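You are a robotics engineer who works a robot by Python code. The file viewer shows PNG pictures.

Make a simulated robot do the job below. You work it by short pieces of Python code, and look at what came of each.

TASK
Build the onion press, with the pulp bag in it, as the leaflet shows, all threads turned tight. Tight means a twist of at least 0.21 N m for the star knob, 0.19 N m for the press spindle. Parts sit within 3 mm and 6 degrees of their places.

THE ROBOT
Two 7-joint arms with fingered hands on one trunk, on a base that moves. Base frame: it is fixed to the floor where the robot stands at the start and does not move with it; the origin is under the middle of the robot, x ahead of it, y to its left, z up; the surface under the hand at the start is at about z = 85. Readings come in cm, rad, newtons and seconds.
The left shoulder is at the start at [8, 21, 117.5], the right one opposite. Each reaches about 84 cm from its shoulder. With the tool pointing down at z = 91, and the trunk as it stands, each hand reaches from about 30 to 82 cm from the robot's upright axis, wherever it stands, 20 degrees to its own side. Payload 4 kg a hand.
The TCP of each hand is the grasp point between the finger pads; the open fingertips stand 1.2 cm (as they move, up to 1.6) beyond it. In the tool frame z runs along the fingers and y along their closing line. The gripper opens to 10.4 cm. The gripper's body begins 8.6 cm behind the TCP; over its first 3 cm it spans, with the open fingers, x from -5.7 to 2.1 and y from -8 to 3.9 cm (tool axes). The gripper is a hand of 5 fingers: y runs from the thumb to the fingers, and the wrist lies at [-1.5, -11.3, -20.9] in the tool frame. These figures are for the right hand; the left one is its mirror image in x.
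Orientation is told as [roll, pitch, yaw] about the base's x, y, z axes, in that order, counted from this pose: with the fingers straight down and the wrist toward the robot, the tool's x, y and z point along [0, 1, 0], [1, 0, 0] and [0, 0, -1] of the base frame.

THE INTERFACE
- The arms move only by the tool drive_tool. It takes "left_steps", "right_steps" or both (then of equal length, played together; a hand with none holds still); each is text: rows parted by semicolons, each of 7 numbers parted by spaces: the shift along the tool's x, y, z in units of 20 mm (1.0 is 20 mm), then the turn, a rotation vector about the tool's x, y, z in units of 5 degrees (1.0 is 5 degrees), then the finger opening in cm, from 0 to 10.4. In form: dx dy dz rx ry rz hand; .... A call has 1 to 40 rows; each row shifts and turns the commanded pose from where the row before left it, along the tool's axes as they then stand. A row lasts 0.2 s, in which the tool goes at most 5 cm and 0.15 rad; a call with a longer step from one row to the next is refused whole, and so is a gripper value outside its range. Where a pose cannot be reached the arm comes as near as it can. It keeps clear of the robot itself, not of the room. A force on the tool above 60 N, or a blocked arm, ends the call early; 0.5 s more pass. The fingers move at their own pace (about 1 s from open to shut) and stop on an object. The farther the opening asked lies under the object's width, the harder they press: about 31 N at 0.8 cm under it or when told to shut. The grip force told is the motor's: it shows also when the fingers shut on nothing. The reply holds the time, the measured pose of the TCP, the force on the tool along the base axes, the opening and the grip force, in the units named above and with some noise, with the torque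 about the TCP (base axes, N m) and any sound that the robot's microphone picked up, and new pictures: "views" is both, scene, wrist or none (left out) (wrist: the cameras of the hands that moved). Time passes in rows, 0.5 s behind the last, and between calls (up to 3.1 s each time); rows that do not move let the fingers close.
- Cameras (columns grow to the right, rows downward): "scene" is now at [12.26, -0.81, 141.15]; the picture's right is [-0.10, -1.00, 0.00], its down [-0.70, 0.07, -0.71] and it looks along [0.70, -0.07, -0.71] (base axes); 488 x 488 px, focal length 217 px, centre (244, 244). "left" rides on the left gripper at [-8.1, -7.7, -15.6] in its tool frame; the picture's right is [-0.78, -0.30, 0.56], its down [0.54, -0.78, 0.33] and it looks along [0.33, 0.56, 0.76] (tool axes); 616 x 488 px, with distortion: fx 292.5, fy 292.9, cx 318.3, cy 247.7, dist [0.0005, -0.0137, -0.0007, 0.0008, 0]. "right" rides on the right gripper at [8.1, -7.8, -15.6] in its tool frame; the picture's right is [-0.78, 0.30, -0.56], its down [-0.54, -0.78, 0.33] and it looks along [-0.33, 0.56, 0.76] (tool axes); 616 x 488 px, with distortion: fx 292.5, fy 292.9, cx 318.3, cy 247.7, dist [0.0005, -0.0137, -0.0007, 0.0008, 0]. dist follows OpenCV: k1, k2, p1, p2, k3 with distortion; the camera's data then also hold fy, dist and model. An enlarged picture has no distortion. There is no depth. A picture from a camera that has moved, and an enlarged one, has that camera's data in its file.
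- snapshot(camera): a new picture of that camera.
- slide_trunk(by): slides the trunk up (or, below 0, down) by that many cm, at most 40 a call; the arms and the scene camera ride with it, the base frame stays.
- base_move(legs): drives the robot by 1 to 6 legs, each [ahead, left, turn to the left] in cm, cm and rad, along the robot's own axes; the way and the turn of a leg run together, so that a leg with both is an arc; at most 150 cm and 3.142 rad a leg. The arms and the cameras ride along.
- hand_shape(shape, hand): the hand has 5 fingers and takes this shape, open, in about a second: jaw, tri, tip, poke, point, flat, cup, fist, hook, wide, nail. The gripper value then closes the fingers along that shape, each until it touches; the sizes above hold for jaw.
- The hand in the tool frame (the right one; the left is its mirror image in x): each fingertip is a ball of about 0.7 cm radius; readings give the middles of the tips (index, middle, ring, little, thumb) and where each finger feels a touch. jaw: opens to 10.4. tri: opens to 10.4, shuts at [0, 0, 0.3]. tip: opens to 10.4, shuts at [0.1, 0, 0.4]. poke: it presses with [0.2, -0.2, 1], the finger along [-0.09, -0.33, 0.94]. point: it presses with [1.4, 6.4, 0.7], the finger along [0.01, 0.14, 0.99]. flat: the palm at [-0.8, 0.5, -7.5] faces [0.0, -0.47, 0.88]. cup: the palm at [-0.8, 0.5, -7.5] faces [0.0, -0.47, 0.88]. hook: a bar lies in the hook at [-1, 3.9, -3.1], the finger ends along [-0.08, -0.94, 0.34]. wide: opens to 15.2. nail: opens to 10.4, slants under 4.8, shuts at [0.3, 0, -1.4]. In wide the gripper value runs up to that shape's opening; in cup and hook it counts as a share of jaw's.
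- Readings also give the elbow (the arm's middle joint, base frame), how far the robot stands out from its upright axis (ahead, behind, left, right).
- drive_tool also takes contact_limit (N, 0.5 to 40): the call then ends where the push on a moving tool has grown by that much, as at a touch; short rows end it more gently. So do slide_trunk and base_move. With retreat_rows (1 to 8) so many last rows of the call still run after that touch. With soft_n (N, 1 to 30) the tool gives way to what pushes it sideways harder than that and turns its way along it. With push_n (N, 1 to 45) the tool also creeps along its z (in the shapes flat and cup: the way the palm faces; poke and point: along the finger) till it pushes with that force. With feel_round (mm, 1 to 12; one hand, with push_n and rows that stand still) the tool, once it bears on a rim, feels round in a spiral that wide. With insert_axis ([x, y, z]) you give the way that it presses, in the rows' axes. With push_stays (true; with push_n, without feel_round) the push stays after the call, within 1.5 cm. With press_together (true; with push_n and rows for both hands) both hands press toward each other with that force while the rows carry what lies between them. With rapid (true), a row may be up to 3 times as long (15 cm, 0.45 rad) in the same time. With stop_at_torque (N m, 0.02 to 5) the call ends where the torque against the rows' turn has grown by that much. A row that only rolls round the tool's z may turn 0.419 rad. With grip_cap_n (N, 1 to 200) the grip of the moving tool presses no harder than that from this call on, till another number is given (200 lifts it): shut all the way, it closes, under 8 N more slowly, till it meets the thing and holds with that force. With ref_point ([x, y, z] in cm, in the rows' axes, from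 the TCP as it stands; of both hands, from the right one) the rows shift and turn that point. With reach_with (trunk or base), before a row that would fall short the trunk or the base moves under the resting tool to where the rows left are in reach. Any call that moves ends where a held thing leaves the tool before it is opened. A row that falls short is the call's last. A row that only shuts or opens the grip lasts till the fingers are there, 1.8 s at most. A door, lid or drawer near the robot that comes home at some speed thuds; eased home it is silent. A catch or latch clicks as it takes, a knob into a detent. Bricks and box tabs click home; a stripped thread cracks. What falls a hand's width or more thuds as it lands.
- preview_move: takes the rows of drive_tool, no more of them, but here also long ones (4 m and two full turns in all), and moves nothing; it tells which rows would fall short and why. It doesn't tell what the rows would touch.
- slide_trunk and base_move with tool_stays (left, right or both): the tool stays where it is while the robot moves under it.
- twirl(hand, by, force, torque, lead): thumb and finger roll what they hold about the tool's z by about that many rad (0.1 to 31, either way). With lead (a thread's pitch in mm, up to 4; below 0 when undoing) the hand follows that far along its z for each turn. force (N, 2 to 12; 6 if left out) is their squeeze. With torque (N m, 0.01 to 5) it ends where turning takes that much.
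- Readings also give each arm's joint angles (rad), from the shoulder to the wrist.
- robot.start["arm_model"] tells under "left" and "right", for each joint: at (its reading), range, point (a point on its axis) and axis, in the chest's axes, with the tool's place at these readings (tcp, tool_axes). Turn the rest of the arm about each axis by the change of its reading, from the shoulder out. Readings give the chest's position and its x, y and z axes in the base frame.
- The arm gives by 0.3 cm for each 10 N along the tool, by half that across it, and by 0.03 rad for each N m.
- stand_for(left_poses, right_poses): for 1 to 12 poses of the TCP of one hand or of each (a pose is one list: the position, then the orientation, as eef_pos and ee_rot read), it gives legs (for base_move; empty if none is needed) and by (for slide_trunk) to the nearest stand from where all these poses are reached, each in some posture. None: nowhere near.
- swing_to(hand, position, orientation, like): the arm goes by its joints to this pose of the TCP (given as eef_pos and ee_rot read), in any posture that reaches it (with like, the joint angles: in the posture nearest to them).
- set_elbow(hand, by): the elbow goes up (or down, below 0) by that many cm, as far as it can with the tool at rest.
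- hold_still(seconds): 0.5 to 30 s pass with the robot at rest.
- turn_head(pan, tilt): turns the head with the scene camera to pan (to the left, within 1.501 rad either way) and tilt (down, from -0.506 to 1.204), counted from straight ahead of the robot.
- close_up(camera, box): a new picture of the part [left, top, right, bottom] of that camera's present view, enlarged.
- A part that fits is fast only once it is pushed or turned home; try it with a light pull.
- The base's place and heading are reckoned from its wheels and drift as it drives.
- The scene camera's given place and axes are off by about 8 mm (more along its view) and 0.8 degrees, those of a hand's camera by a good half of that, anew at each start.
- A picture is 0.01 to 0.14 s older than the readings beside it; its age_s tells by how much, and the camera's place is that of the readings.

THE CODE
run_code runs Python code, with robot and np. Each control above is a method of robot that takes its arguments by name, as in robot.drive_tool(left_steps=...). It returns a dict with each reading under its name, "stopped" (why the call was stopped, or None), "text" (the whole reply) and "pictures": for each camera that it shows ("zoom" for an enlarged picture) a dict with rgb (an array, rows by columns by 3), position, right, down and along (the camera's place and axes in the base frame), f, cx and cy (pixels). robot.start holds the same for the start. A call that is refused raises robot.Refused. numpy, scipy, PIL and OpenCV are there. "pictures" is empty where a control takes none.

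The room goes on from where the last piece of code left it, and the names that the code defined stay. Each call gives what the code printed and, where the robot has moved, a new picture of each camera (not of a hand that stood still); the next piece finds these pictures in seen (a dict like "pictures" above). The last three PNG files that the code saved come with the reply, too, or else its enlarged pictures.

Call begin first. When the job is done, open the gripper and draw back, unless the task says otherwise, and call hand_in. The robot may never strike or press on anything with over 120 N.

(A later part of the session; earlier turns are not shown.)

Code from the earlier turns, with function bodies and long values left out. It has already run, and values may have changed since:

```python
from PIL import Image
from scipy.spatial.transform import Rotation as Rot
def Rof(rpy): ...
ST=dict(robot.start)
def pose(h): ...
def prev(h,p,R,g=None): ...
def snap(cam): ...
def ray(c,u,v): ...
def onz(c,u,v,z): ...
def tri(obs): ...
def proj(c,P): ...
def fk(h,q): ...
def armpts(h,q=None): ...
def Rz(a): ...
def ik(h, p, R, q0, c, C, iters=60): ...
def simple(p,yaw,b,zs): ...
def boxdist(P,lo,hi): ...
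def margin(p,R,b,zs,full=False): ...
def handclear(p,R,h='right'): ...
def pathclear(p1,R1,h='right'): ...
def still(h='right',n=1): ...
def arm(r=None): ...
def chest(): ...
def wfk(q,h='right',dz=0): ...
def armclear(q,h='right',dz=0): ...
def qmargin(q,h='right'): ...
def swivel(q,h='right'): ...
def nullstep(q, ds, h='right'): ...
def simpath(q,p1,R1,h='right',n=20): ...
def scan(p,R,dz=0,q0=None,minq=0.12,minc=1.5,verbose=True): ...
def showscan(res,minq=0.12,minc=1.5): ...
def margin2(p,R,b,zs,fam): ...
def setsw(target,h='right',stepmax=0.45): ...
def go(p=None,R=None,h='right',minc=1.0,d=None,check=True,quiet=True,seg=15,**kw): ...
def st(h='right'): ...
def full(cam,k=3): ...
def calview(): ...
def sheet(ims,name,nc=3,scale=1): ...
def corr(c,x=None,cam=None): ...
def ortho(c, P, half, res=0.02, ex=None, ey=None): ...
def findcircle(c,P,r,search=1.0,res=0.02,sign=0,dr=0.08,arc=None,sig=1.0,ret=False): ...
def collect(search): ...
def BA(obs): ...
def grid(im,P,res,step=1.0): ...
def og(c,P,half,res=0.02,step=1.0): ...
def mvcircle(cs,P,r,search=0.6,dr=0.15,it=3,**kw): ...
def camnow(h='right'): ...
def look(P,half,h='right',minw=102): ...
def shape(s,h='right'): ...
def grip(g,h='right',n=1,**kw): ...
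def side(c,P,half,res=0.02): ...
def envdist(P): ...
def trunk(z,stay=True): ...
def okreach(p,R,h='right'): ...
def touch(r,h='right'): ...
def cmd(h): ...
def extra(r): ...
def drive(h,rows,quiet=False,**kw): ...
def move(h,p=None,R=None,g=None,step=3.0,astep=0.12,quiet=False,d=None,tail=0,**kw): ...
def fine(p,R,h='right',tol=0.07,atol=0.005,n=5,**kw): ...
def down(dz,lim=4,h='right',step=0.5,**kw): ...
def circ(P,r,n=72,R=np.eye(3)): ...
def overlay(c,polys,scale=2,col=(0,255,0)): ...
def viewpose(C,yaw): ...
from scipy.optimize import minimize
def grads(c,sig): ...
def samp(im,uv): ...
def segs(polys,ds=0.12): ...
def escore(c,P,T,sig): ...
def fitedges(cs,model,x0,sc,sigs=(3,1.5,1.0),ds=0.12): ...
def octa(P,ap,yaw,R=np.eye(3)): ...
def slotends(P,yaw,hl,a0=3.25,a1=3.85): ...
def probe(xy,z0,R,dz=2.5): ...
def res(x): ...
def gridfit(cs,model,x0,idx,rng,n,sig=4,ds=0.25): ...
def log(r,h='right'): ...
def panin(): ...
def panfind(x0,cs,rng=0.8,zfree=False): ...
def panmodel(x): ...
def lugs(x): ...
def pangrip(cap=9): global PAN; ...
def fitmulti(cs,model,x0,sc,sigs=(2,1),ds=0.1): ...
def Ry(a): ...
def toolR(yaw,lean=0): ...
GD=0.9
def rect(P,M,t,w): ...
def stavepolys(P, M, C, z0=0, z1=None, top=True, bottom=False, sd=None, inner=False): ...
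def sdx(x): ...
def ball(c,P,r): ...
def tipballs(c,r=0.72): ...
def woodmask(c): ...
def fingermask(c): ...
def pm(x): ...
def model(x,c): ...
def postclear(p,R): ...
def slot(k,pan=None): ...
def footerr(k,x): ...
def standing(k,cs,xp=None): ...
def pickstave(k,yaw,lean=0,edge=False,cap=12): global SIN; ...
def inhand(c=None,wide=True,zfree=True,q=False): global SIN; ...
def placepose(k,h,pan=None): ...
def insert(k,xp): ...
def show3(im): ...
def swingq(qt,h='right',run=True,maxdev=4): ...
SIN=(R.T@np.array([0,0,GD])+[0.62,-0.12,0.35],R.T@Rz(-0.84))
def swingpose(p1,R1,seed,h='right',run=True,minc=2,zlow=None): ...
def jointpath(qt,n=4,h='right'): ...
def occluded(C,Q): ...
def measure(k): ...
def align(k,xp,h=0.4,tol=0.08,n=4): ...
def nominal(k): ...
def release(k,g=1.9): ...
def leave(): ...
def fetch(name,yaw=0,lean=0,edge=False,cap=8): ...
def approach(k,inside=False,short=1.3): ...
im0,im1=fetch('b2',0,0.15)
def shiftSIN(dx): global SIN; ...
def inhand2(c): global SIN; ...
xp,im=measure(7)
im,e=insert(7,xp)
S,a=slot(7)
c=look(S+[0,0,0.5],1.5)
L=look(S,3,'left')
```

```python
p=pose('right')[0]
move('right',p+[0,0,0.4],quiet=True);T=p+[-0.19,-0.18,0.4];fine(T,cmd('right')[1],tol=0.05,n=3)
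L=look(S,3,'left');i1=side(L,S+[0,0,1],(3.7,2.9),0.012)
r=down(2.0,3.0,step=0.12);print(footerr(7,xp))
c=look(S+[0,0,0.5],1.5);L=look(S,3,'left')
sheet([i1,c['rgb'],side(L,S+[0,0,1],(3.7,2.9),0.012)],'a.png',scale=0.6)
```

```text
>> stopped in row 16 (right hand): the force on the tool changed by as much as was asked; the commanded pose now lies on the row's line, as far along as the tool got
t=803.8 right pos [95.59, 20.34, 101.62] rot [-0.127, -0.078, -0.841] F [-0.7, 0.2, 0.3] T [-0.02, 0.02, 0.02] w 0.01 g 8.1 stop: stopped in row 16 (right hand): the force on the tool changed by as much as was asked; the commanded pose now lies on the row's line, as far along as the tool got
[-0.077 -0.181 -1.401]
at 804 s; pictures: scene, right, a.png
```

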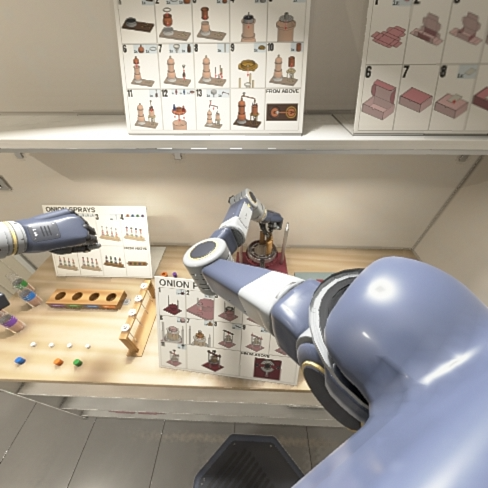

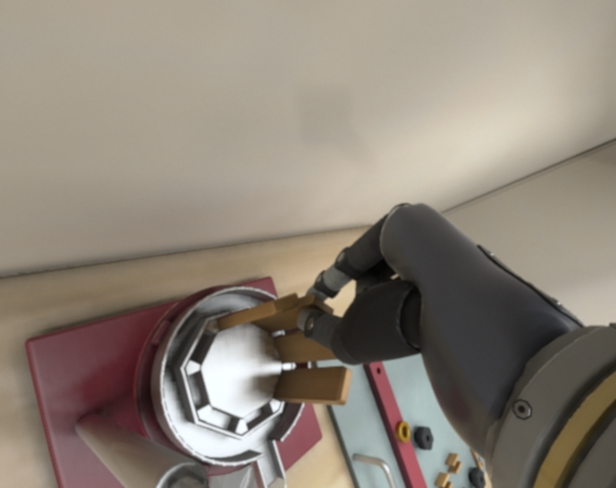

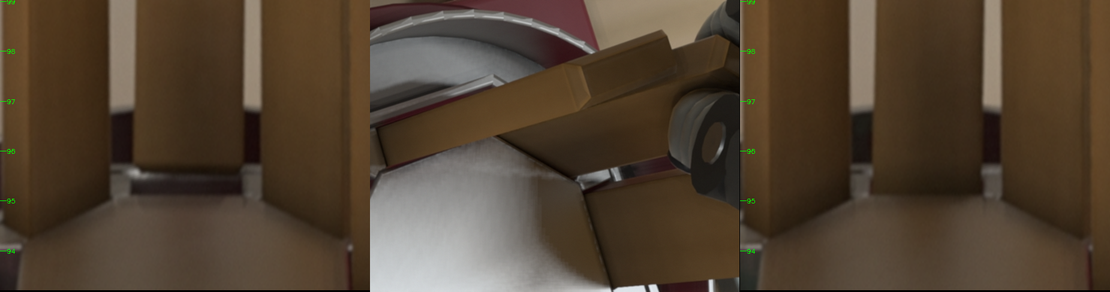

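```python
def tipmid(): t=np.array(ST['right_fingertips']);return (t[0]+t[4])/2
def anchor():
    global SIN0,TIP0
    SIN0=(SIN[0].copy(),SIN[1].copy());TIP0=tipmid()
def inhand2(c):
    global SIN
    SIN=(SIN0[0]+(tipmid()-TIP0)*[1,1,0],SIN0[1])
    p,R=pose('right');P0=p+R@SIN[0];M0=R@SIN[1];G=P0-M0[:,2]*GD
    def pm(x):
        M=Rot.from_rotvec(x[2:5]).as_matrix()@M0;return G+[x[0],x[1],0]+M[:,2]*GD,M
    sc=np.array([.04,.04,.006,.006,.015]);pri=np.array([.15,.15,.04,.04,.08])
    def f(y,sig):
        x=y*sc;P,M=pm(x);Q,T=segs(stavepolys(P,M,c['position']),0.1);v=~occluded(c['position'],Q);e=np.abs(T@M[:,2])<0.9
        s1=escore(c,Q[v&~e],T[v&~e],sig);s2=escore(c,Q[v&e],T[v&e],sig)
        return -(0.45*s1+0.55*s2)+0.012*((x/pri)**2).sum()
    res=[]
    for d in ([0,0,0,0],[2,2,0,0],[-2,-2,0,0],[0,0,4,0],[0,0,-4,0],[0,0,0,4],[0,0,0,-4]):
        y=np.r_[d,0.]
        for sig in (4,2,1.5):
            o=minimize(f,y,args=(sig,),method='Nelder-Mead',options=dict(initial_simplex=np.vstack([y,y+np.eye(5)*sig/2]),xatol=0.05,fatol=1e-4,maxfev=200));y=o.x
        res.append((o.fun,y))
    s,y=min(res,key=lambda t:t[0]);P,M=pm(y*sc);SIN=(R.T@(P-p),R.T@M);return -s,y*sc
release(7,1.9)
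L=look([93,23.4,98],8,'left');imL=side(L,[93,23.4,99],(10,8),0.033)
im0,im1=fetch('f4',-np.pi/2,0.0,True,cap=10);anchor()
xp,im=approach(2,False,short=0)
sheet([imL,im1]+show3(im)[::2],'a.png',nc=4,scale=0.6)
```

```text
swivel -1.66
stave [0.081 0.147] 0.362
1.67 10.5 ['right_touch: [[0.01, 1.06, 0.4], -, -, -, [-0.05, -1.14, 0.31]]']
right pos [ 54.    -9.4  104.11] rot [-0.004 -0.005 -1.601] F [0.0, -0.7, 0.2] w 1.67 g 10.3 | sw -1.21 qm 0.27(j3) clr [ 7.1  5.6  7.6 14.9] zs 143.1
inhand [-0.051  0.245 -0.144 -0.019 -0.001  0.01 ] 0.4
target [ 93.285  27.122 104.409] [-0.006  0.014 -0.061] post clearance 2.31
swivel -1.72
pan [92.978 23.628 -0.051] 0.28 0.36 dx [ 0.109 -0.076  0.018  0.039 -0.04 ] foot-slot [-0.297  0.215  1.2  ] tilt [ 0.043 -0.024] yaw -0.04
right pos [ 93.28  27.19 104.3 ] rot [-0.001  0.019 -0.056] F [-0.6, 0.5, 0.3] w 1.45 g 10.1 | sw -1.64 qm 0.86(j2) clr [16.  14.5  7.7  3.5] zs 138.29
[-0.044, 1.307, 1.667, 1.201, -1.035, -0.826, -0.557]
at 856 s; pictures: scene, right, left, a.png
```

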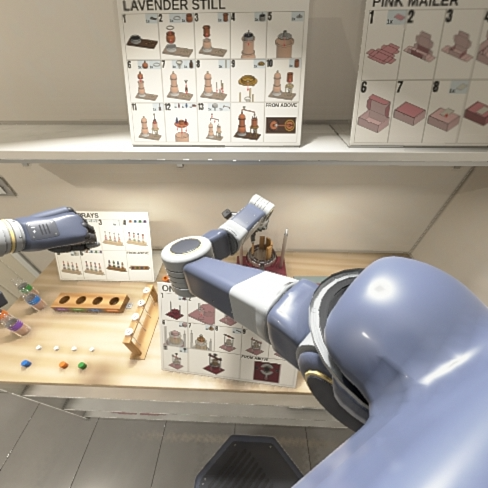

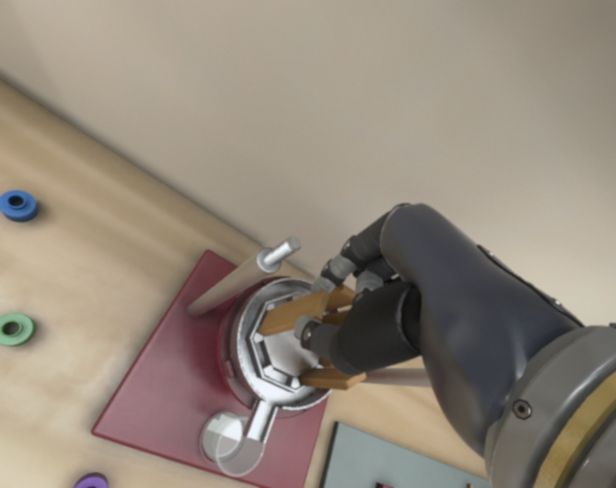

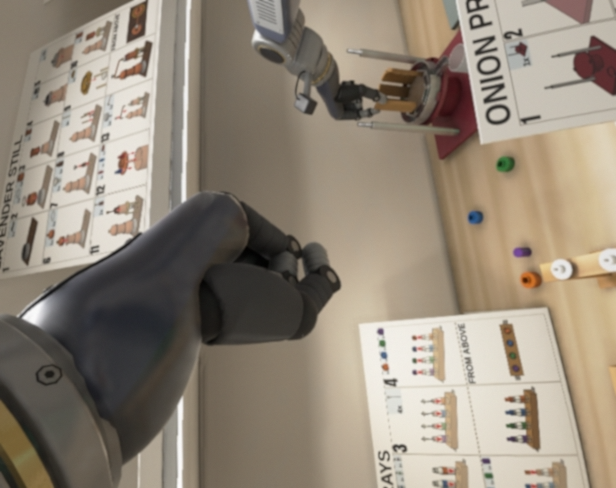

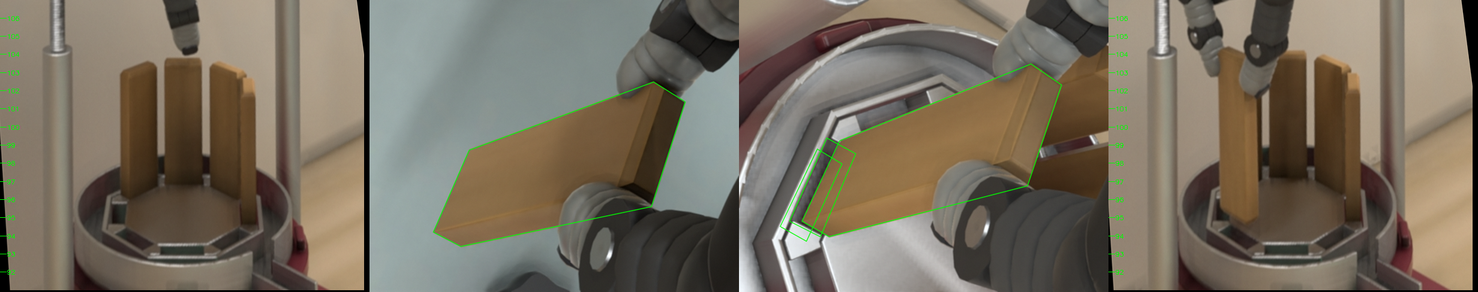

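```python
def straighten(k,xp,h=0.9):
    anchor();T,Rt=placepose(k,h,xp);r=move('right',T,Rt,step=0.3,quiet=True,contact_limit=2.5,tail=2)
    if r['stopped']: raise RuntimeError('touch')
    return measure(k)
xp,im=straighten(2,xp)
im,e=insert(2,xp)
ims=show3(im)[::2]
assert e[2]<-1.1
release(2,3.2)
im0,im1=fetch('f2',0,0.0,cap=9);anchor()
xp,im=approach(1,True)
sheet(ims+show3(im)[::2],'a.png',nc=4,scale=0.6)
```

```text
pan [92.926 23.568 -0.05 ] 0.28 0.36 dx [ 0.072  0.07  -0.006 -0.004  0.025] foot-slot [ 0.071 -0.068  0.858] tilt [-0.003  0.009] yaw 0.023
pan [92.933 23.542 -0.05 ] 0.28 0.38 dx [-0.072  0.037  0.026  0.022  0.005] foot-slot [-0.198  0.272  0.331] tilt [ 0.021 -0.024] yaw 0.004
pan [92.948 23.649 -0.052] 0.29 0.33 dx [-0.019  0.223 -0.008  0.003  0.018] foot-slot [ 0.126 -0.281  0.438] tilt [0.002 0.009] yaw 0.019
pan [92.951 23.471 -0.051] 0.28 0.36 dx [-0.099  0.013 -0.013  0.002  0.049] foot-slot [ 0.05  -0.06   0.408] tilt [0.    0.014] yaw 0.048
  >> stopped in row 15 (right hand): the force on the tool changed by as much as was asked; the commanded pose now lies on the row's line, as far along as the tool got
t=865.3 right pos [93.27, 27.1, 101.59] rot [-0.024, -0.025, -0.018] F [-0.5, 0.4, 1.1] T [-0.01, 0.02, 0.01] w 1.49 g 10.2 stop: stopped in row 15 (right hand): the force on the tool changed by as much as was asked; the commanded pose now lies on the row's line, as far along as the tool got
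foot [-0.058 -0.05  -1.522] ['right_touch: [[0.09, 1.07, 0.43], -, -, -, [0.13, -1.14, 0.26]]']
swivel -1.66
stave [-0.112  0.284] 0.357
0.34 9.3 ['right_touch: [[0.16, 0.18, 0.39], -, -, -, [-0.03, -0.65, 0.27]]']
right pos [ 54.27   0.14 104.1 ] rot [ 0.    -0.002 -0.031] F [0.3, 0.2, 0.4] w 0.18 g 9.0 | sw -1.95 qm 0.16(j6) clr [ 9.9  8.4 10.4 13.7] zs 142.93
inhand [-0.33  -0.181  0.087  0.002  0.025  0.023] 0.367
target [ 95.603  26.188 104.271] [ 0.001 -0.027  0.712] post clearance 3.39
pan [92.75  23.594 -0.034] 0.29 0.27 dx [-0.223  0.258 -0.004  0.003  0.02 ] foot-slot [-2.676 -2.289  1.37 ] tilt [0.001 0.007] yaw -0.006
pan [92.903 23.506 -0.053] 0.3 0.32 dx [-0.014  0.293 -0.004  0.007  0.013] foot-slot [-1.093 -0.776  1.16 ] tilt [0.006 0.006] yaw 0.004
right pos [ 94.61  25.18 104.13] rot [-0.001 -0.026  0.706] F [0.2, 0.7, -0.8] w 0.3 g 8.9 | sw -1.64 qm 0.77(j6) clr [13.9 12.4  7.1  4.1] zs 137.92
[0.281, 1.316, 1.632, 0.984, -0.705, -1.234, -1.457]
pan [92.801 23.481 -0.054] 0.34 0.24 dx [-0.08  -0.037  0.002  0.003  0.012] foot-slot [ 0.198 -0.316  1.177] tilt [-0.006 -0.007] yaw -0.003
at 914 s; pictures: scene, right, a.png
```

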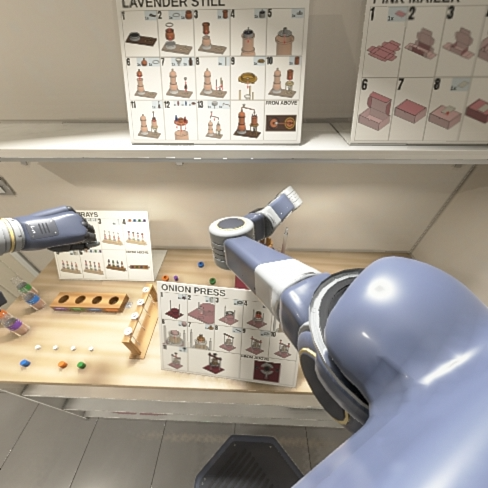

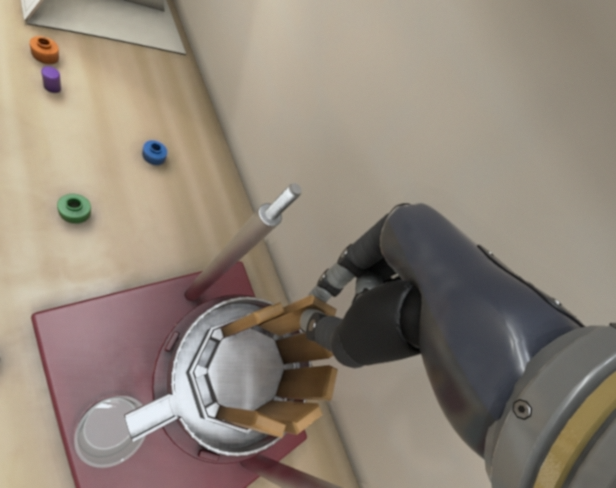

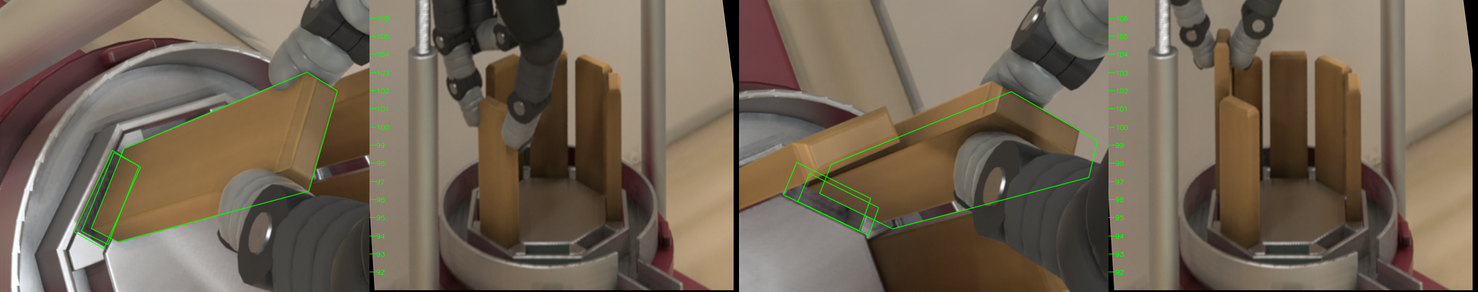

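```python
def refit(k):
    global SIN0,SIN
    p,R=pose('right');P0=p+R@SIN[0];c=look(P0+[0,0,-5],[2,2,5.2]);base=SIN0;res=[]
    for d in ([0,0],[.3,0],[-.3,0],[0,.25],[0,-.25]):
        SIN0=(base[0]+[d[0],d[1],0],base[1]);s,dx=inhand2(c);res.append((s,SIN));print(d,round(s,3),SIN[0])
    SIN=max(res,key=lambda t:t[0])[1];anchor();return measure(k)
xp,im=refit(1);print(ST['right_fingertips'])
Image.fromarray(im).save('a.png')
```

```text
[0, 0] 0.243 [-0.146 -0.357 -0.56 ]
[0.3, 0] 0.317 [ 0.288 -0.372 -0.561]
[-0.3, 0] 0.297 [-0.489 -0.336 -0.559]
[0, 0.25] 0.164 [-0.054 -0.004 -0.557]
[0, -0.25] 0.23 [-0.113 -0.357 -0.551]
pan [92.799 23.484 -0.055] 0.34 0.34 dx [-0.01   0.017 -0.    -0.001 -0.   ] foot-slot [-0.042 -0.045  1.177] tilt [-0.014  0.001] yaw 0.001
[[0.17, 0.68, 0.33], [-0.82, -0.2, -5.82], [-2.59, -0.36, -6.5], [-3.72, -0.6, -7.13], [0.04, -0.99, 0.3]]
at 914 s; pictures: scene, a.png
```

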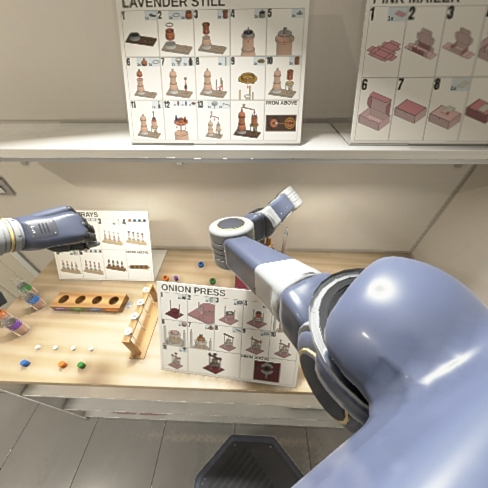

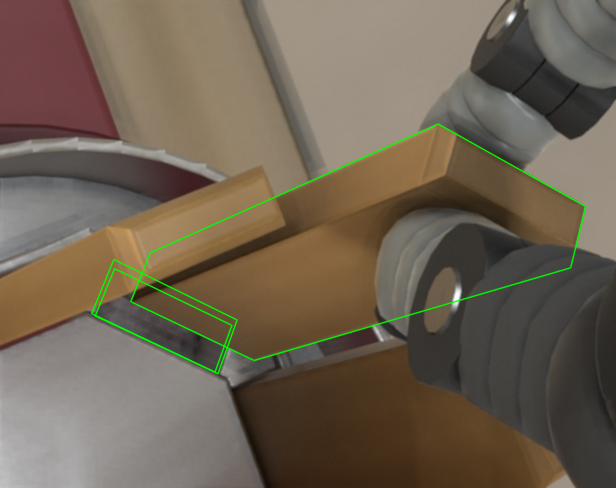

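```python
im,e=insert(1,xp)
ims=show3(im)[::2]
assert e[2]<-1.1
release(1,1.9)
im0,im1=fetch('b1',0,0.0,cap=9);anchor()
xp,im=approach(4,False)
sheet(ims[1:]+[im1]+show3(im)[::2],'a.png',nc=4,scale=0.6)
```

```text
pan [93.048 23.566 -0.053] 0.33 0.3 dx [ 0.322 -0.083 -0.002  0.006  0.001] foot-slot [ 0.02  -0.035  0.297] tilt [-0.007  0.003] yaw 0.001
  >> stopped in row 15 (right hand): the force on the tool changed by as much as was asked; the commanded pose now lies on the row's line, as far along as the tool got
t=919.3 right pos [95.77, 25.93, 101.56] rot [-0.001, -0.037, 0.698] F [0.5, -0.3, 1.9] T [-0.04, -0.04, 0.0] w 0.33 g 9.1 stop: stopped in row 15 (right hand): the force on the tool changed by as much as was asked; the commanded pose now lies on the row's line, as far along as the tool got
foot [-0.02  -0.145 -1.413] ['right_touch: [[0.14, 0.35, 0.38], -, -, -, [0.03, -0.49, 0.32]]']
stave [-0.144  0.008] 0.375
0.54 9.1 ['right_touch: [[0.19, 0.5, 0.45], -, -, -, [0.06, -0.37, 0.3]]']
right pos [ 60.51   4.25 103.96] rot [-0.003  0.002 -0.041] F [-0.5, -1.2, 0.0] w 0.54 g 9.4 | sw -1.89 qm 0.37(j6) clr [11.5 10.  12.   9.1] zs 142.76
inhand [-0.077 -0.007 -0.    -0.005  0.023  0.034] 0.396
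target [ 89.419  23.581 104.243] [ 0.003 -0.021 -0.095] post clearance 2.36
pan [92.887 23.47  -0.054] 0.21 0.4 dx [-0.046  0.01   0.001  0.009 -0.034] foot-slot [-1.297  0.115  1.288] tilt [ 0.003 -0.001] yaw -0.037
right pos [ 88.17  23.56 104.23] rot [ 0.004 -0.027 -0.097] F [-0.1, 0.2, 0.7] w 0.49 g 8.8 | sw -1.53 qm 0.74(j3) clr [18.4 16.9  9.5  5.6] zs 138.29
[-0.131, 1.358, 1.824, 1.491, -0.857, -0.792, -0.859]
pan [92.987 23.508 -0.051] 0.25 0.34 dx [-0.103  0.18   0.001  0.016 -0.033] foot-slot [-0.025  0.16   0.948] tilt [ 0.003 -0.   ] yaw -0.004
at 960 s; pictures: scene, right, a.png
```

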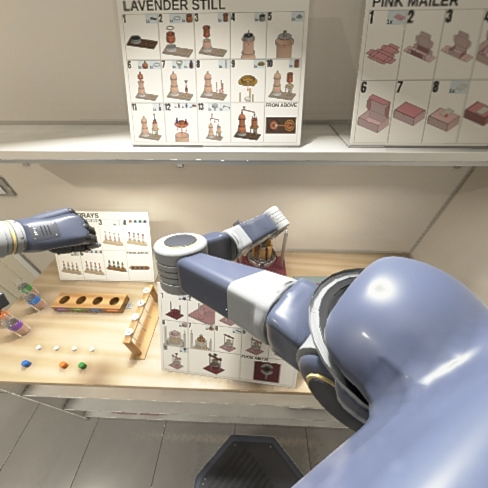

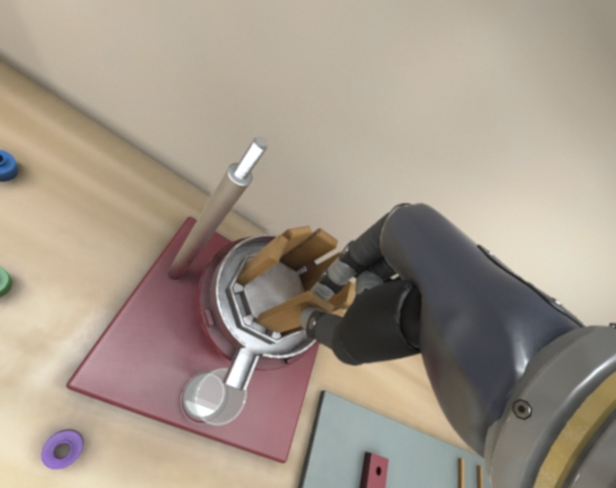

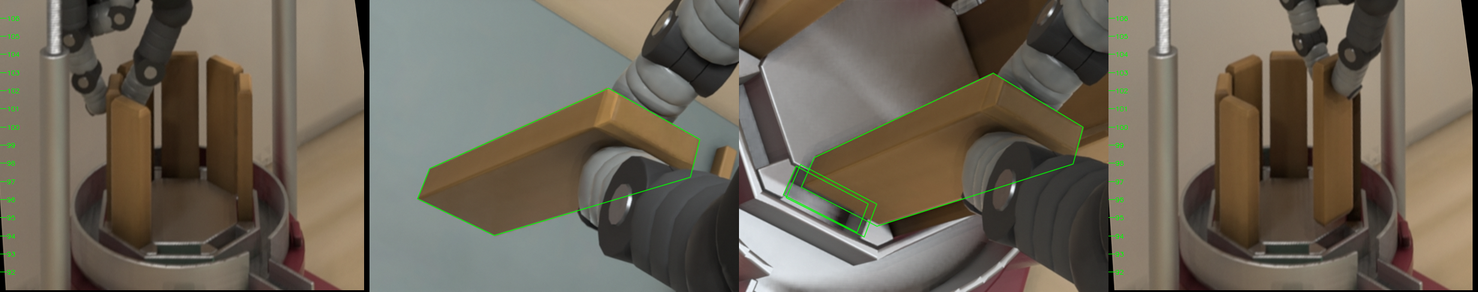

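```python
im,e=insert(4,xp)
ims=show3(im)[::2]
assert e[2]<-1.1
release(4,1.9)
leave();go([72,-2,104],[0,0,0]);trunk(145.5);go([61,0,102],[0,0,-0.03]);st()
print(showscan(scan([54.6,4.5,94.2],Rof([0,0,-0.03]))),showscan(scan([54.6,4.5,101],Rof([0,0,-0.03]))))
sheet(ims,'a.png',nc=4,scale=0.6)
```

```text
pan [92.905 23.591 -0.053] 0.26 0.37 dx [ 0.047  0.063 -0.001 -0.008  0.015] foot-slot [ 0.219 -0.29   0.385] tilt [-0.021  0.001] yaw 0.046
pan [92.935 23.512 -0.057] 0.24 0.37 dx [-0.062  0.112  0.002 -0.005  0.008] foot-slot [-0.059  0.1    0.394] tilt [-0.018 -0.002] yaw 0.043
pan [92.889 23.528 -0.053] 0.26 0.36 dx [ 0.099  0.144 -0.005 -0.008  0.013] foot-slot [ 0.08  -0.051  0.395] tilt [-0.02   0.004] yaw 0.045
pan [92.888 23.533 -0.053] 0.26 0.38 dx [-0.033  0.111  0.007 -0.007 -0.   ] foot-slot [0.109 0.109 0.401] tilt [-0.02  -0.008] yaw 0.03
  >> stopped in row 7 (right hand): the force on the tool changed by as much as was asked; the commanded pose now lies on the row's line, as far along as the tool got
t=967.6 right pos [89.46, 23.54, 102.74] rot [0.004, -0.035, -0.06] F [-0.5, 0.7, 1.5] T [0.02, -0.01, 0.0] w 0.62 g 9.5 stop: stopped in row 7 (right hand): the force on the tool changed by as much as was asked; the commanded pose now lies on the row's line, as far along as the tool got
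foot [ 0.213  0.21  -0.199] ['right_touch: [[0.17, 0.41, 0.37], -, -, -, [0.06, -0.39, 0.33]]']
Traceback (most recent call last):
  File "code94", line 4, in <module>
    assert e[2]<-1.1
           ^^^^^^^^^
AssertionError
at 968 s; pictures: scene, right, 1207_zoom.png, 1209_zoom.png, 1210_zoom.png
```

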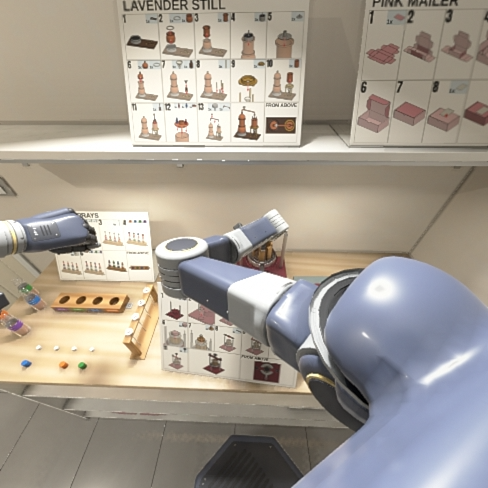

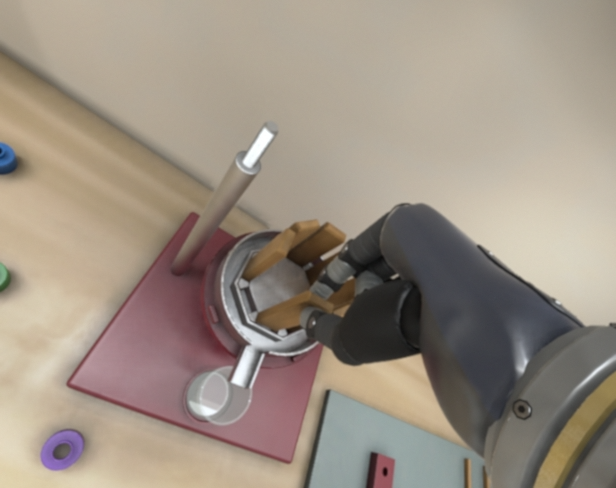

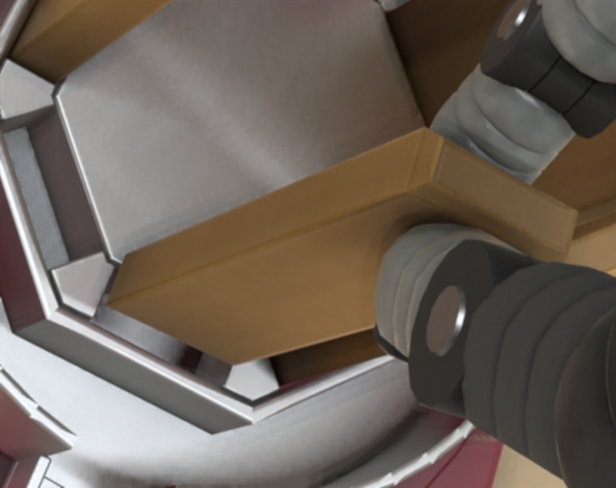

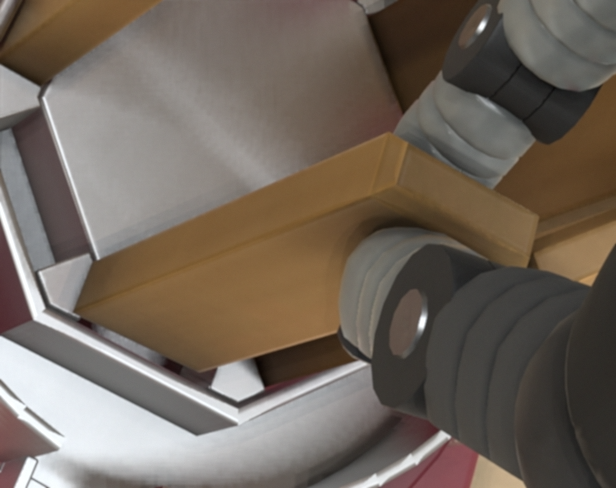

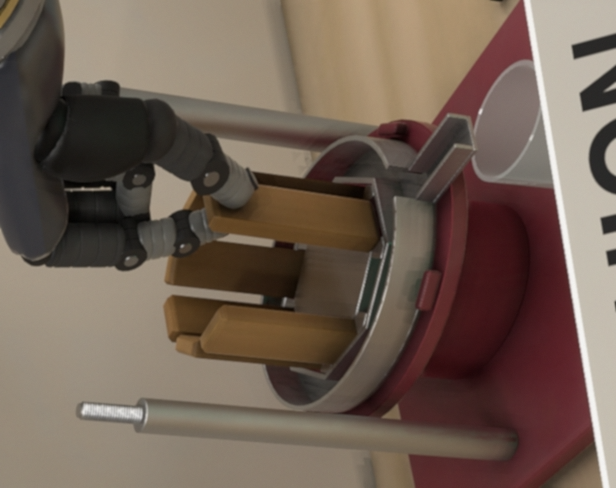

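```python
def retry(k,xp,d):
    p=pose('right')[0];R=cmd('right')[1]
    move('right',p+[0,0,0.4],quiet=True);fine(p+[d[0],d[1],0.35],R,tol=0.06,n=2)
    r=down(2.0,3.0,step=0.12);e=footerr(k,xp);print('foot',e);return e
e=retry(4,xp,[-0.17,-0.2])
assert e[2]<-1.1
release(4,1.9)
L=look([93,23.4,98],8,'left');Image.fromarray(side(L,[93,23.4,99],(10,8),0.045)).save('a.png')
leave();go([72,-2,104],[0,0,0]);trunk(145.5);go([61,0,102],[0,0,-0.03]);st()
print(showscan(scan([54.6,4.5,94.2],Rof([0,0,-0.03]))),showscan(scan([54.6,4.5,101],Rof([0,0,-0.03]))))
```

```text
>> stopped in row 17 (right hand): the force on the tool changed by as much as was asked; the commanded pose now lies on the row's line, as far along as the tool got
t=973.5 right pos [89.36, 23.36, 101.42] rot [0.002, -0.034, -0.063] F [-0.2, -0.3, 0.6] T [0.02, -0.01, -0.02] w 0.67 g 8.9 stop: stopped in row 17 (right hand): the force on the tool changed by as much as was asked; the commanded pose now lies on the row's line, as far along as the tool got
foot [ 0.006  0.047 -1.52 ]
right pos [ 60.88   0.12 102.01] rot [-0.005 -0.002 -0.028] F [0.0, 0.4, -0.1] w 2.01 g 0.0 | sw -1.95 qm 0.43(j6) clr [11.4  9.9 11.1 10.5] zs 145.49
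................................ ...+++++........................
at 985 s; pictures: scene, right, left, a.png
```

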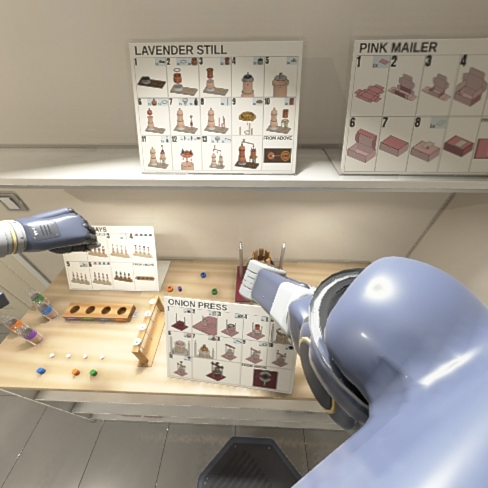

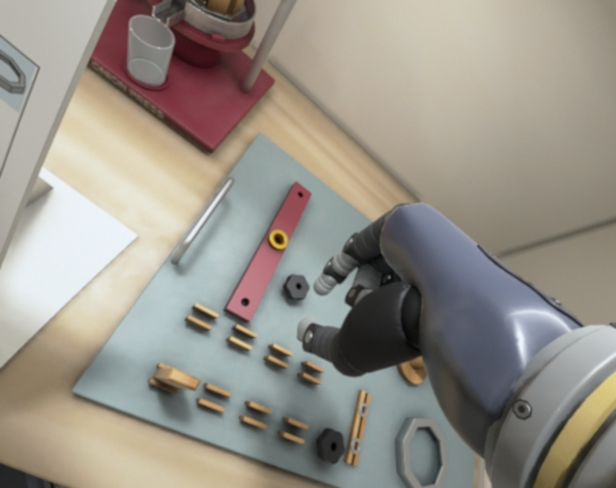

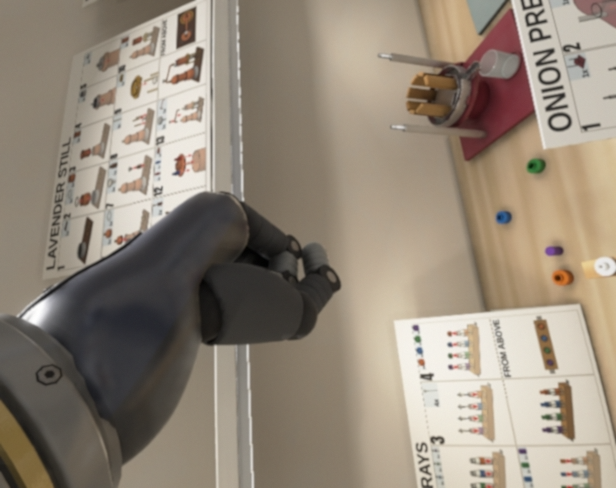

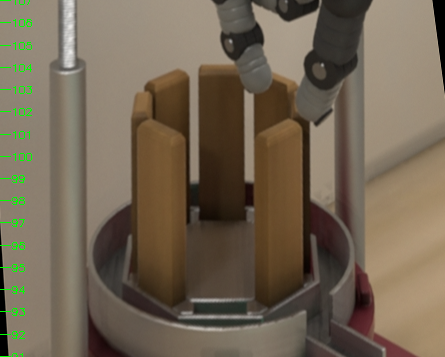

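```python
q0=np.array(ST['right_joint angles'])
for ds in (0,0.3,0.5):
    q1=nullstep(q0,ds) if ds else q0
    for lean in (-0.2,-0.1,0,0.1):
        R=toolR(-0.035,lean);qs,e=simpath(q1,[54.6,4.5,100],R,n=8);qs2,e2=simpath(qs[-1],[54.6,4.5,94.2],R,n=5);al=qs+qs2
        print(ds,lean,round(max(e,e2),2),round(swivel(al[-1]),2),np.min([qmargin(q) for q in al],0).round(2),np.min([armclear(q) for q in al],0).round(1))
```

```text
0 -0.2 0.02 -2.05 [1.3  1.28 0.26 0.7  2.73 0.2  0.97] [8.8 7.3 8.9 9.4]
0 -0.1 0.02 -2.03 [1.38 1.28 0.18 0.65 2.73 0.28 0.9 ] [9.4 7.9 9.4 9. ]
0 0 0.02 -2.0 [1.4  1.28 0.1  0.59 2.74 0.37 0.83] [10.2  8.7 10.   8.6]
0 0.1 0.02 -1.96 [1.41 1.28 0.03 0.55 2.71 0.44 0.75] [11.   9.5 10.5  8.2]
0.3 -0.2 0.02 -1.76 [1.1  1.08 0.21 0.7  2.53 0.25 0.76] [11.1  9.6  9.4  9.4]
0.3 -0.1 0.02 -1.75 [1.18 1.08 0.15 0.65 2.55 0.32 0.69] [11.4  9.9  9.6  9. ]
0.3 0 0.02 -1.73 [1.23 1.08 0.08 0.6  2.56 0.39 0.62] [11.4  9.9  9.8  8.6]
0.3 0.1 0.0 -1.7 [1.24 1.08 0.01 0.55 2.57 0.46 0.54] [11.4  9.9 10.1  8.2]
0.5 -0.2 0.0 -1.56 [0.97 0.96 0.16 0.7  2.39 0.32 0.63] [8.5 7.  9.  9.4]
0.5 -0.1 0.02 -1.55 [1.04 0.96 0.1  0.65 2.44 0.37 0.55] [8.5 7.  9.  9. ]
0.5 0 0.0 -1.54 [1.12 0.95 0.04 0.59 2.45 0.42 0.47] [8.5 7.  9.  8.6]
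0.5 0.1 0.01 -1.65 [1.13 0.95 0.   0.55 2.47 0.48 0.42] [8.6 7.1 9.1 8.2]
at 985 s; pictures: none, as the robot has not moved
```

```python
im0=pickstave('f1',0,-0.12,False,9)
go([76,-4,105],None);still();im1=inhand();anchor()
xp,im=approach(3,False)
S,a=slot(3);L=look(S,3,'left')
sheet([im1,im,side(L,S+[0,0,1],(3.7,2.9),0.012)],'a.png',scale=0.7)
```

```text
stave [-0.224 -0.002] 0.337
0.59 8.9 ['right_touch: [[0.04, 0.39, 0.36], -, -, -, [0.0, -0.33, 0.17]]']
right pos [ 54.51   4.57 103.89] rot [ 0.123  0.    -0.038] F [-0.3, 0.4, -1.0] w 0.48 g 9.0 | sw -2.09 qm 0.15(j6) clr [10.5  9.  11.   9.8] zs 145.7
inhand [ 0.065 -0.002 -0.033  0.002  0.002  0.048] 0.383
target [ 90.427  26.116 104.242] [ 0.128 -0.003 -0.89 ] post clearance 3.93
swivel -1.86
pan [92.866 23.653 -0.06 ] 0.23 0.41 dx [-0.097  0.153  0.031  0.023 -0.053] foot-slot [-1.13   1.237  1.291] tilt [ 0.026 -0.03 ] yaw -0.05
right pos [ 89.61  27.05 104.22] rot [ 0.124 -0.003 -0.892] F [0.3, 0.2, -0.7] w 0.55 g 9.0 | sw -1.77 qm 0.89(j2) clr [15.2 13.7  9.1  4.5] zs 134.99
[-0.255, 1.271, 1.545, 1.295, -1.585, -0.918, 0.728]
pan [93.003 23.54  -0.056] 0.24 0.46 dx [ 0.027  0.044  0.021  0.013 -0.005] foot-slot [-0.092 -0.125  1.062] tilt [-0.008  0.01 ] yaw 0.048
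at 1019 s; pictures: scene, right, left, a.png
```

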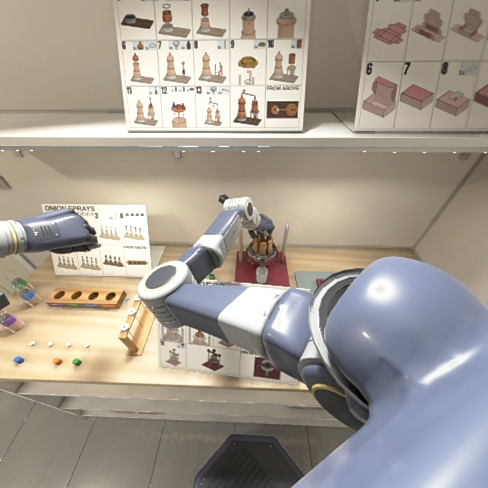

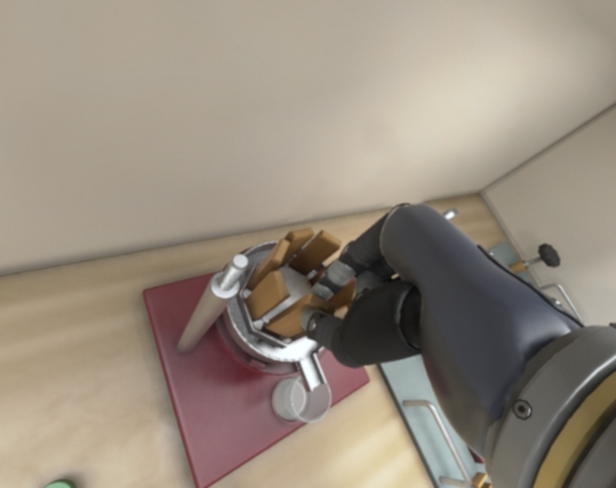

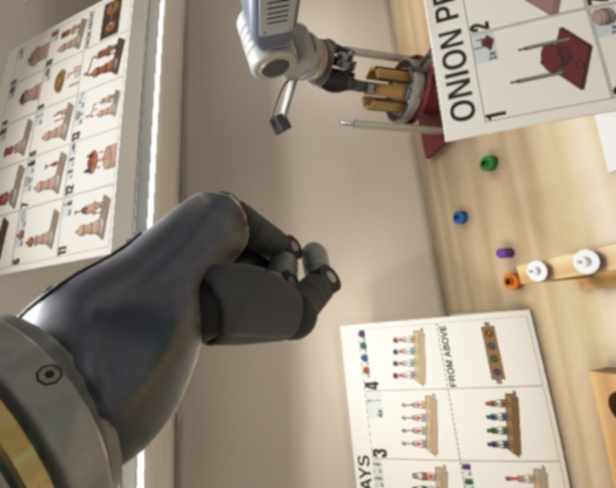

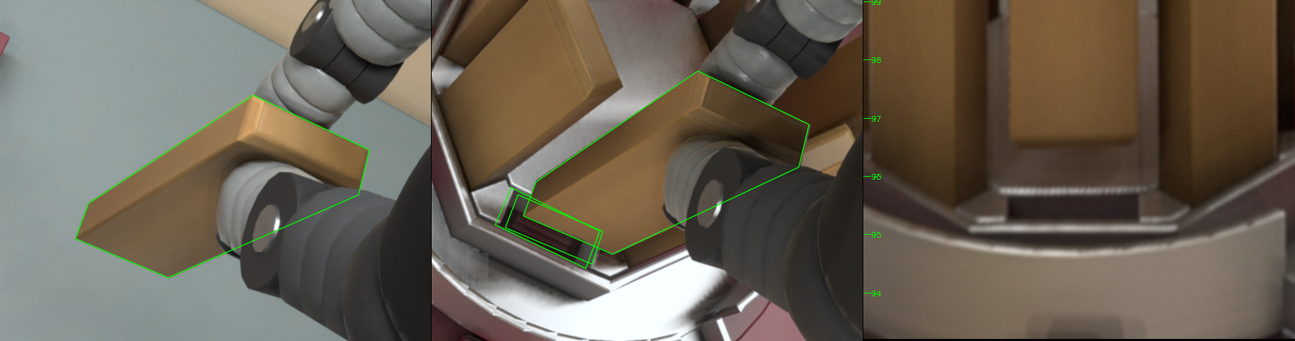

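```python
r=down(2.8,3.0,step=0.15);e=footerr(3,xp);print(e)
assert e[2]<-1.1
release(3,1.9)
go([87,24,106],toolR(-0.5));BV=[]
for p,yw in (([88,22,110],-0.2),([89,18,111],0.0),([86,24,109],0.4)):
    try:
        go(p,toolR(yw),minc=0.8);still();BV.append(look([92.9,23.5,99],[5,5,4]))
    except RuntimeError as e_: print(e_)
L=look([93,23.4,98],8,'left')
sheet([og(c,[92.85,23.5,102.0],5.5,0.025) for c in BV]+[side(L,[93,23.4,99],(7,7.3),0.033)],'a.png',nc=4,scale=0.85)
```

```text
>> stopped in row 19 (right hand): the force on the tool changed by as much as was asked; the commanded pose now lies on the row's line, as far along as the tool got
t=1023.3 right pos [90.54, 26.1, 101.43] rot [0.123, -0.04, -0.838] F [1.4, -0.1, 0.3] T [-0.01, -0.01, -0.04] w 0.63 g 9.4 stop: stopped in row 19 (right hand): the force on the tool changed by as much as was asked; the commanded pose now lies on the row's line, as far along as the tool got
[ 0.068 -0.095 -1.508]
at 1034 s; pictures: scene, right, a.png
```

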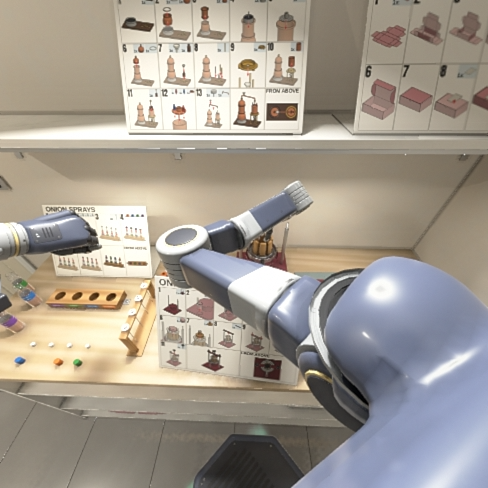

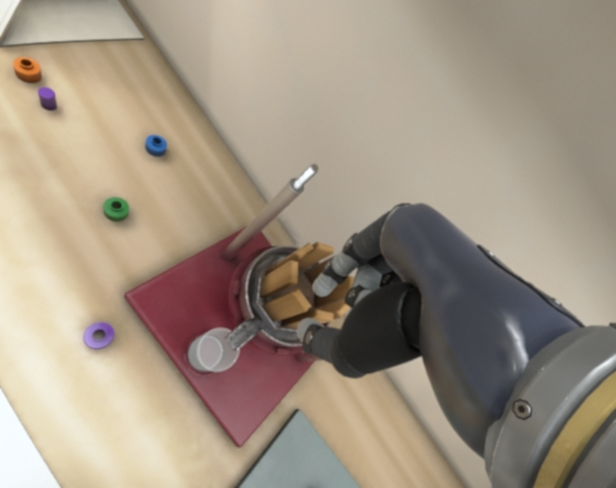

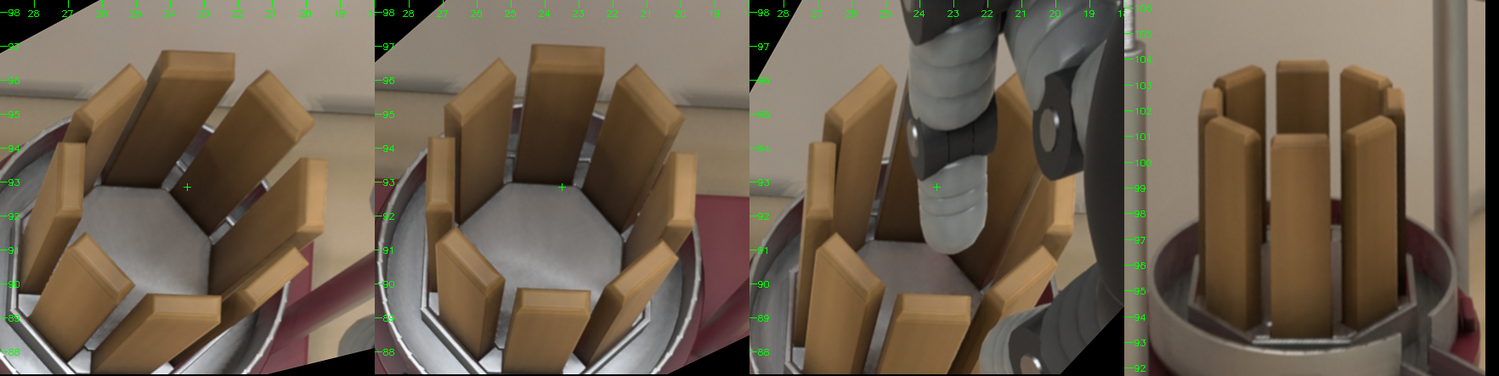

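```python
def topsmodel(x):
    o=[]
    for k in range(8):
        a=x[3]+k*np.pi/4;o.append(rect(np.array(x[:3])+x[4]*np.array([np.cos(a),np.sin(a),0]),Rz(a),0.33,1.02))
    return o
xt,s=fitedges(BV[:2],topsmodel,[92.9,23.4,102.0,-0.055,3.55],[.1,.1,.1,.01,.05],sigs=(3,2));print(xt,s)
for k in range(8):
    a=xt[3]+k*np.pi/4;P=xt[:3]+xt[4]*np.array([np.cos(a),np.sin(a),0])
    x,s=fitedges(BV[:2],lambda x:[rect(x[:3],Rz(a),0.33,1.02)],P,[.08,.08,0],sigs=(3,2));print(k,(Rz(-a)@(x-P))[:2].round(2),end='; ')
leave();go([72,-8,104],[0,0,0]);shape('tri');grip(10.4,quiet=True)
HV=[]
for p,yw in (([64,-30,99],-0.6),([60,-33,97],-1.3),([60,-34,97],-0.1)):
    try:
        go(p,toolR(yw));still();st();HV.append(look([56.5,-30.1,87.3],[5,5,0.8]))
    except RuntimeError as e_: print(e_)
hm=lambda x:[octa(x[:3],x[4],x[3]),octa(x[:3],x[5],x[3])]
xh=gridfit(HV,hm,[56.5,-30.1,87.7,0.3,4.33,3.25],[0,1,3],[0.4,0.4,0.39],[5,5,11],4)
xh,s=fitedges(HV,hm,xh,[.1,.1,.1,.02,.05,.05],sigs=(3,1.5,1));print(xh,s)
sheet([overlay(c,hm(xh)+[octa([xh[0],xh[1],86.27],xh[4],xh[3])],1) for c in HV],'a.png',scale=0.8)
```

```text
[ 92.681  23.509 102.578  -0.058   3.486] 0.30634544929095553
0 [0.05 0.12]; 1 [0.02 0.04]; 2 [-0.01  0.03]; 3 [-0.03 -0.05]; 4 [ 0.02 -0.02]; 5 [ 0.08 -0.03]; 6 [ 0.   -0.06]; 7 [-0.    0.06]; right pos [ 64.02 -30.03  98.86] rot [-0.004  0.002 -0.597] F [-0.5, 0.1, 0.3] w 9.62 g 0.2 | sw -1.80 qm 0.49(j1) clr [11.1  9.6 11.6 12.8] zs 135.03
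right pos [ 59.99 -32.8   97.05] rot [ 0.001 -0.002 -1.295] F [0.3, -0.2, -1.1] w 9.62 g 0.1 | sw -1.73 qm 0.59(j1) clr [ 9.7  8.2 10.2 10.5] zs 134.91
right pos [ 60.04 -33.96  96.88] rot [ 0.     0.    -0.101] F [-0.1, 0.2, 0.4] w 9.62 g 0.0 | sw -1.82 qm 0.02(j1) clr [20.5 19.6  7.9  6.6] zs 135.04
[ 56.591 -30.059  87.76    0.283   4.331   3.304] 0.38906988722708274
at 1053 s; pictures: scene, right, a.png
```

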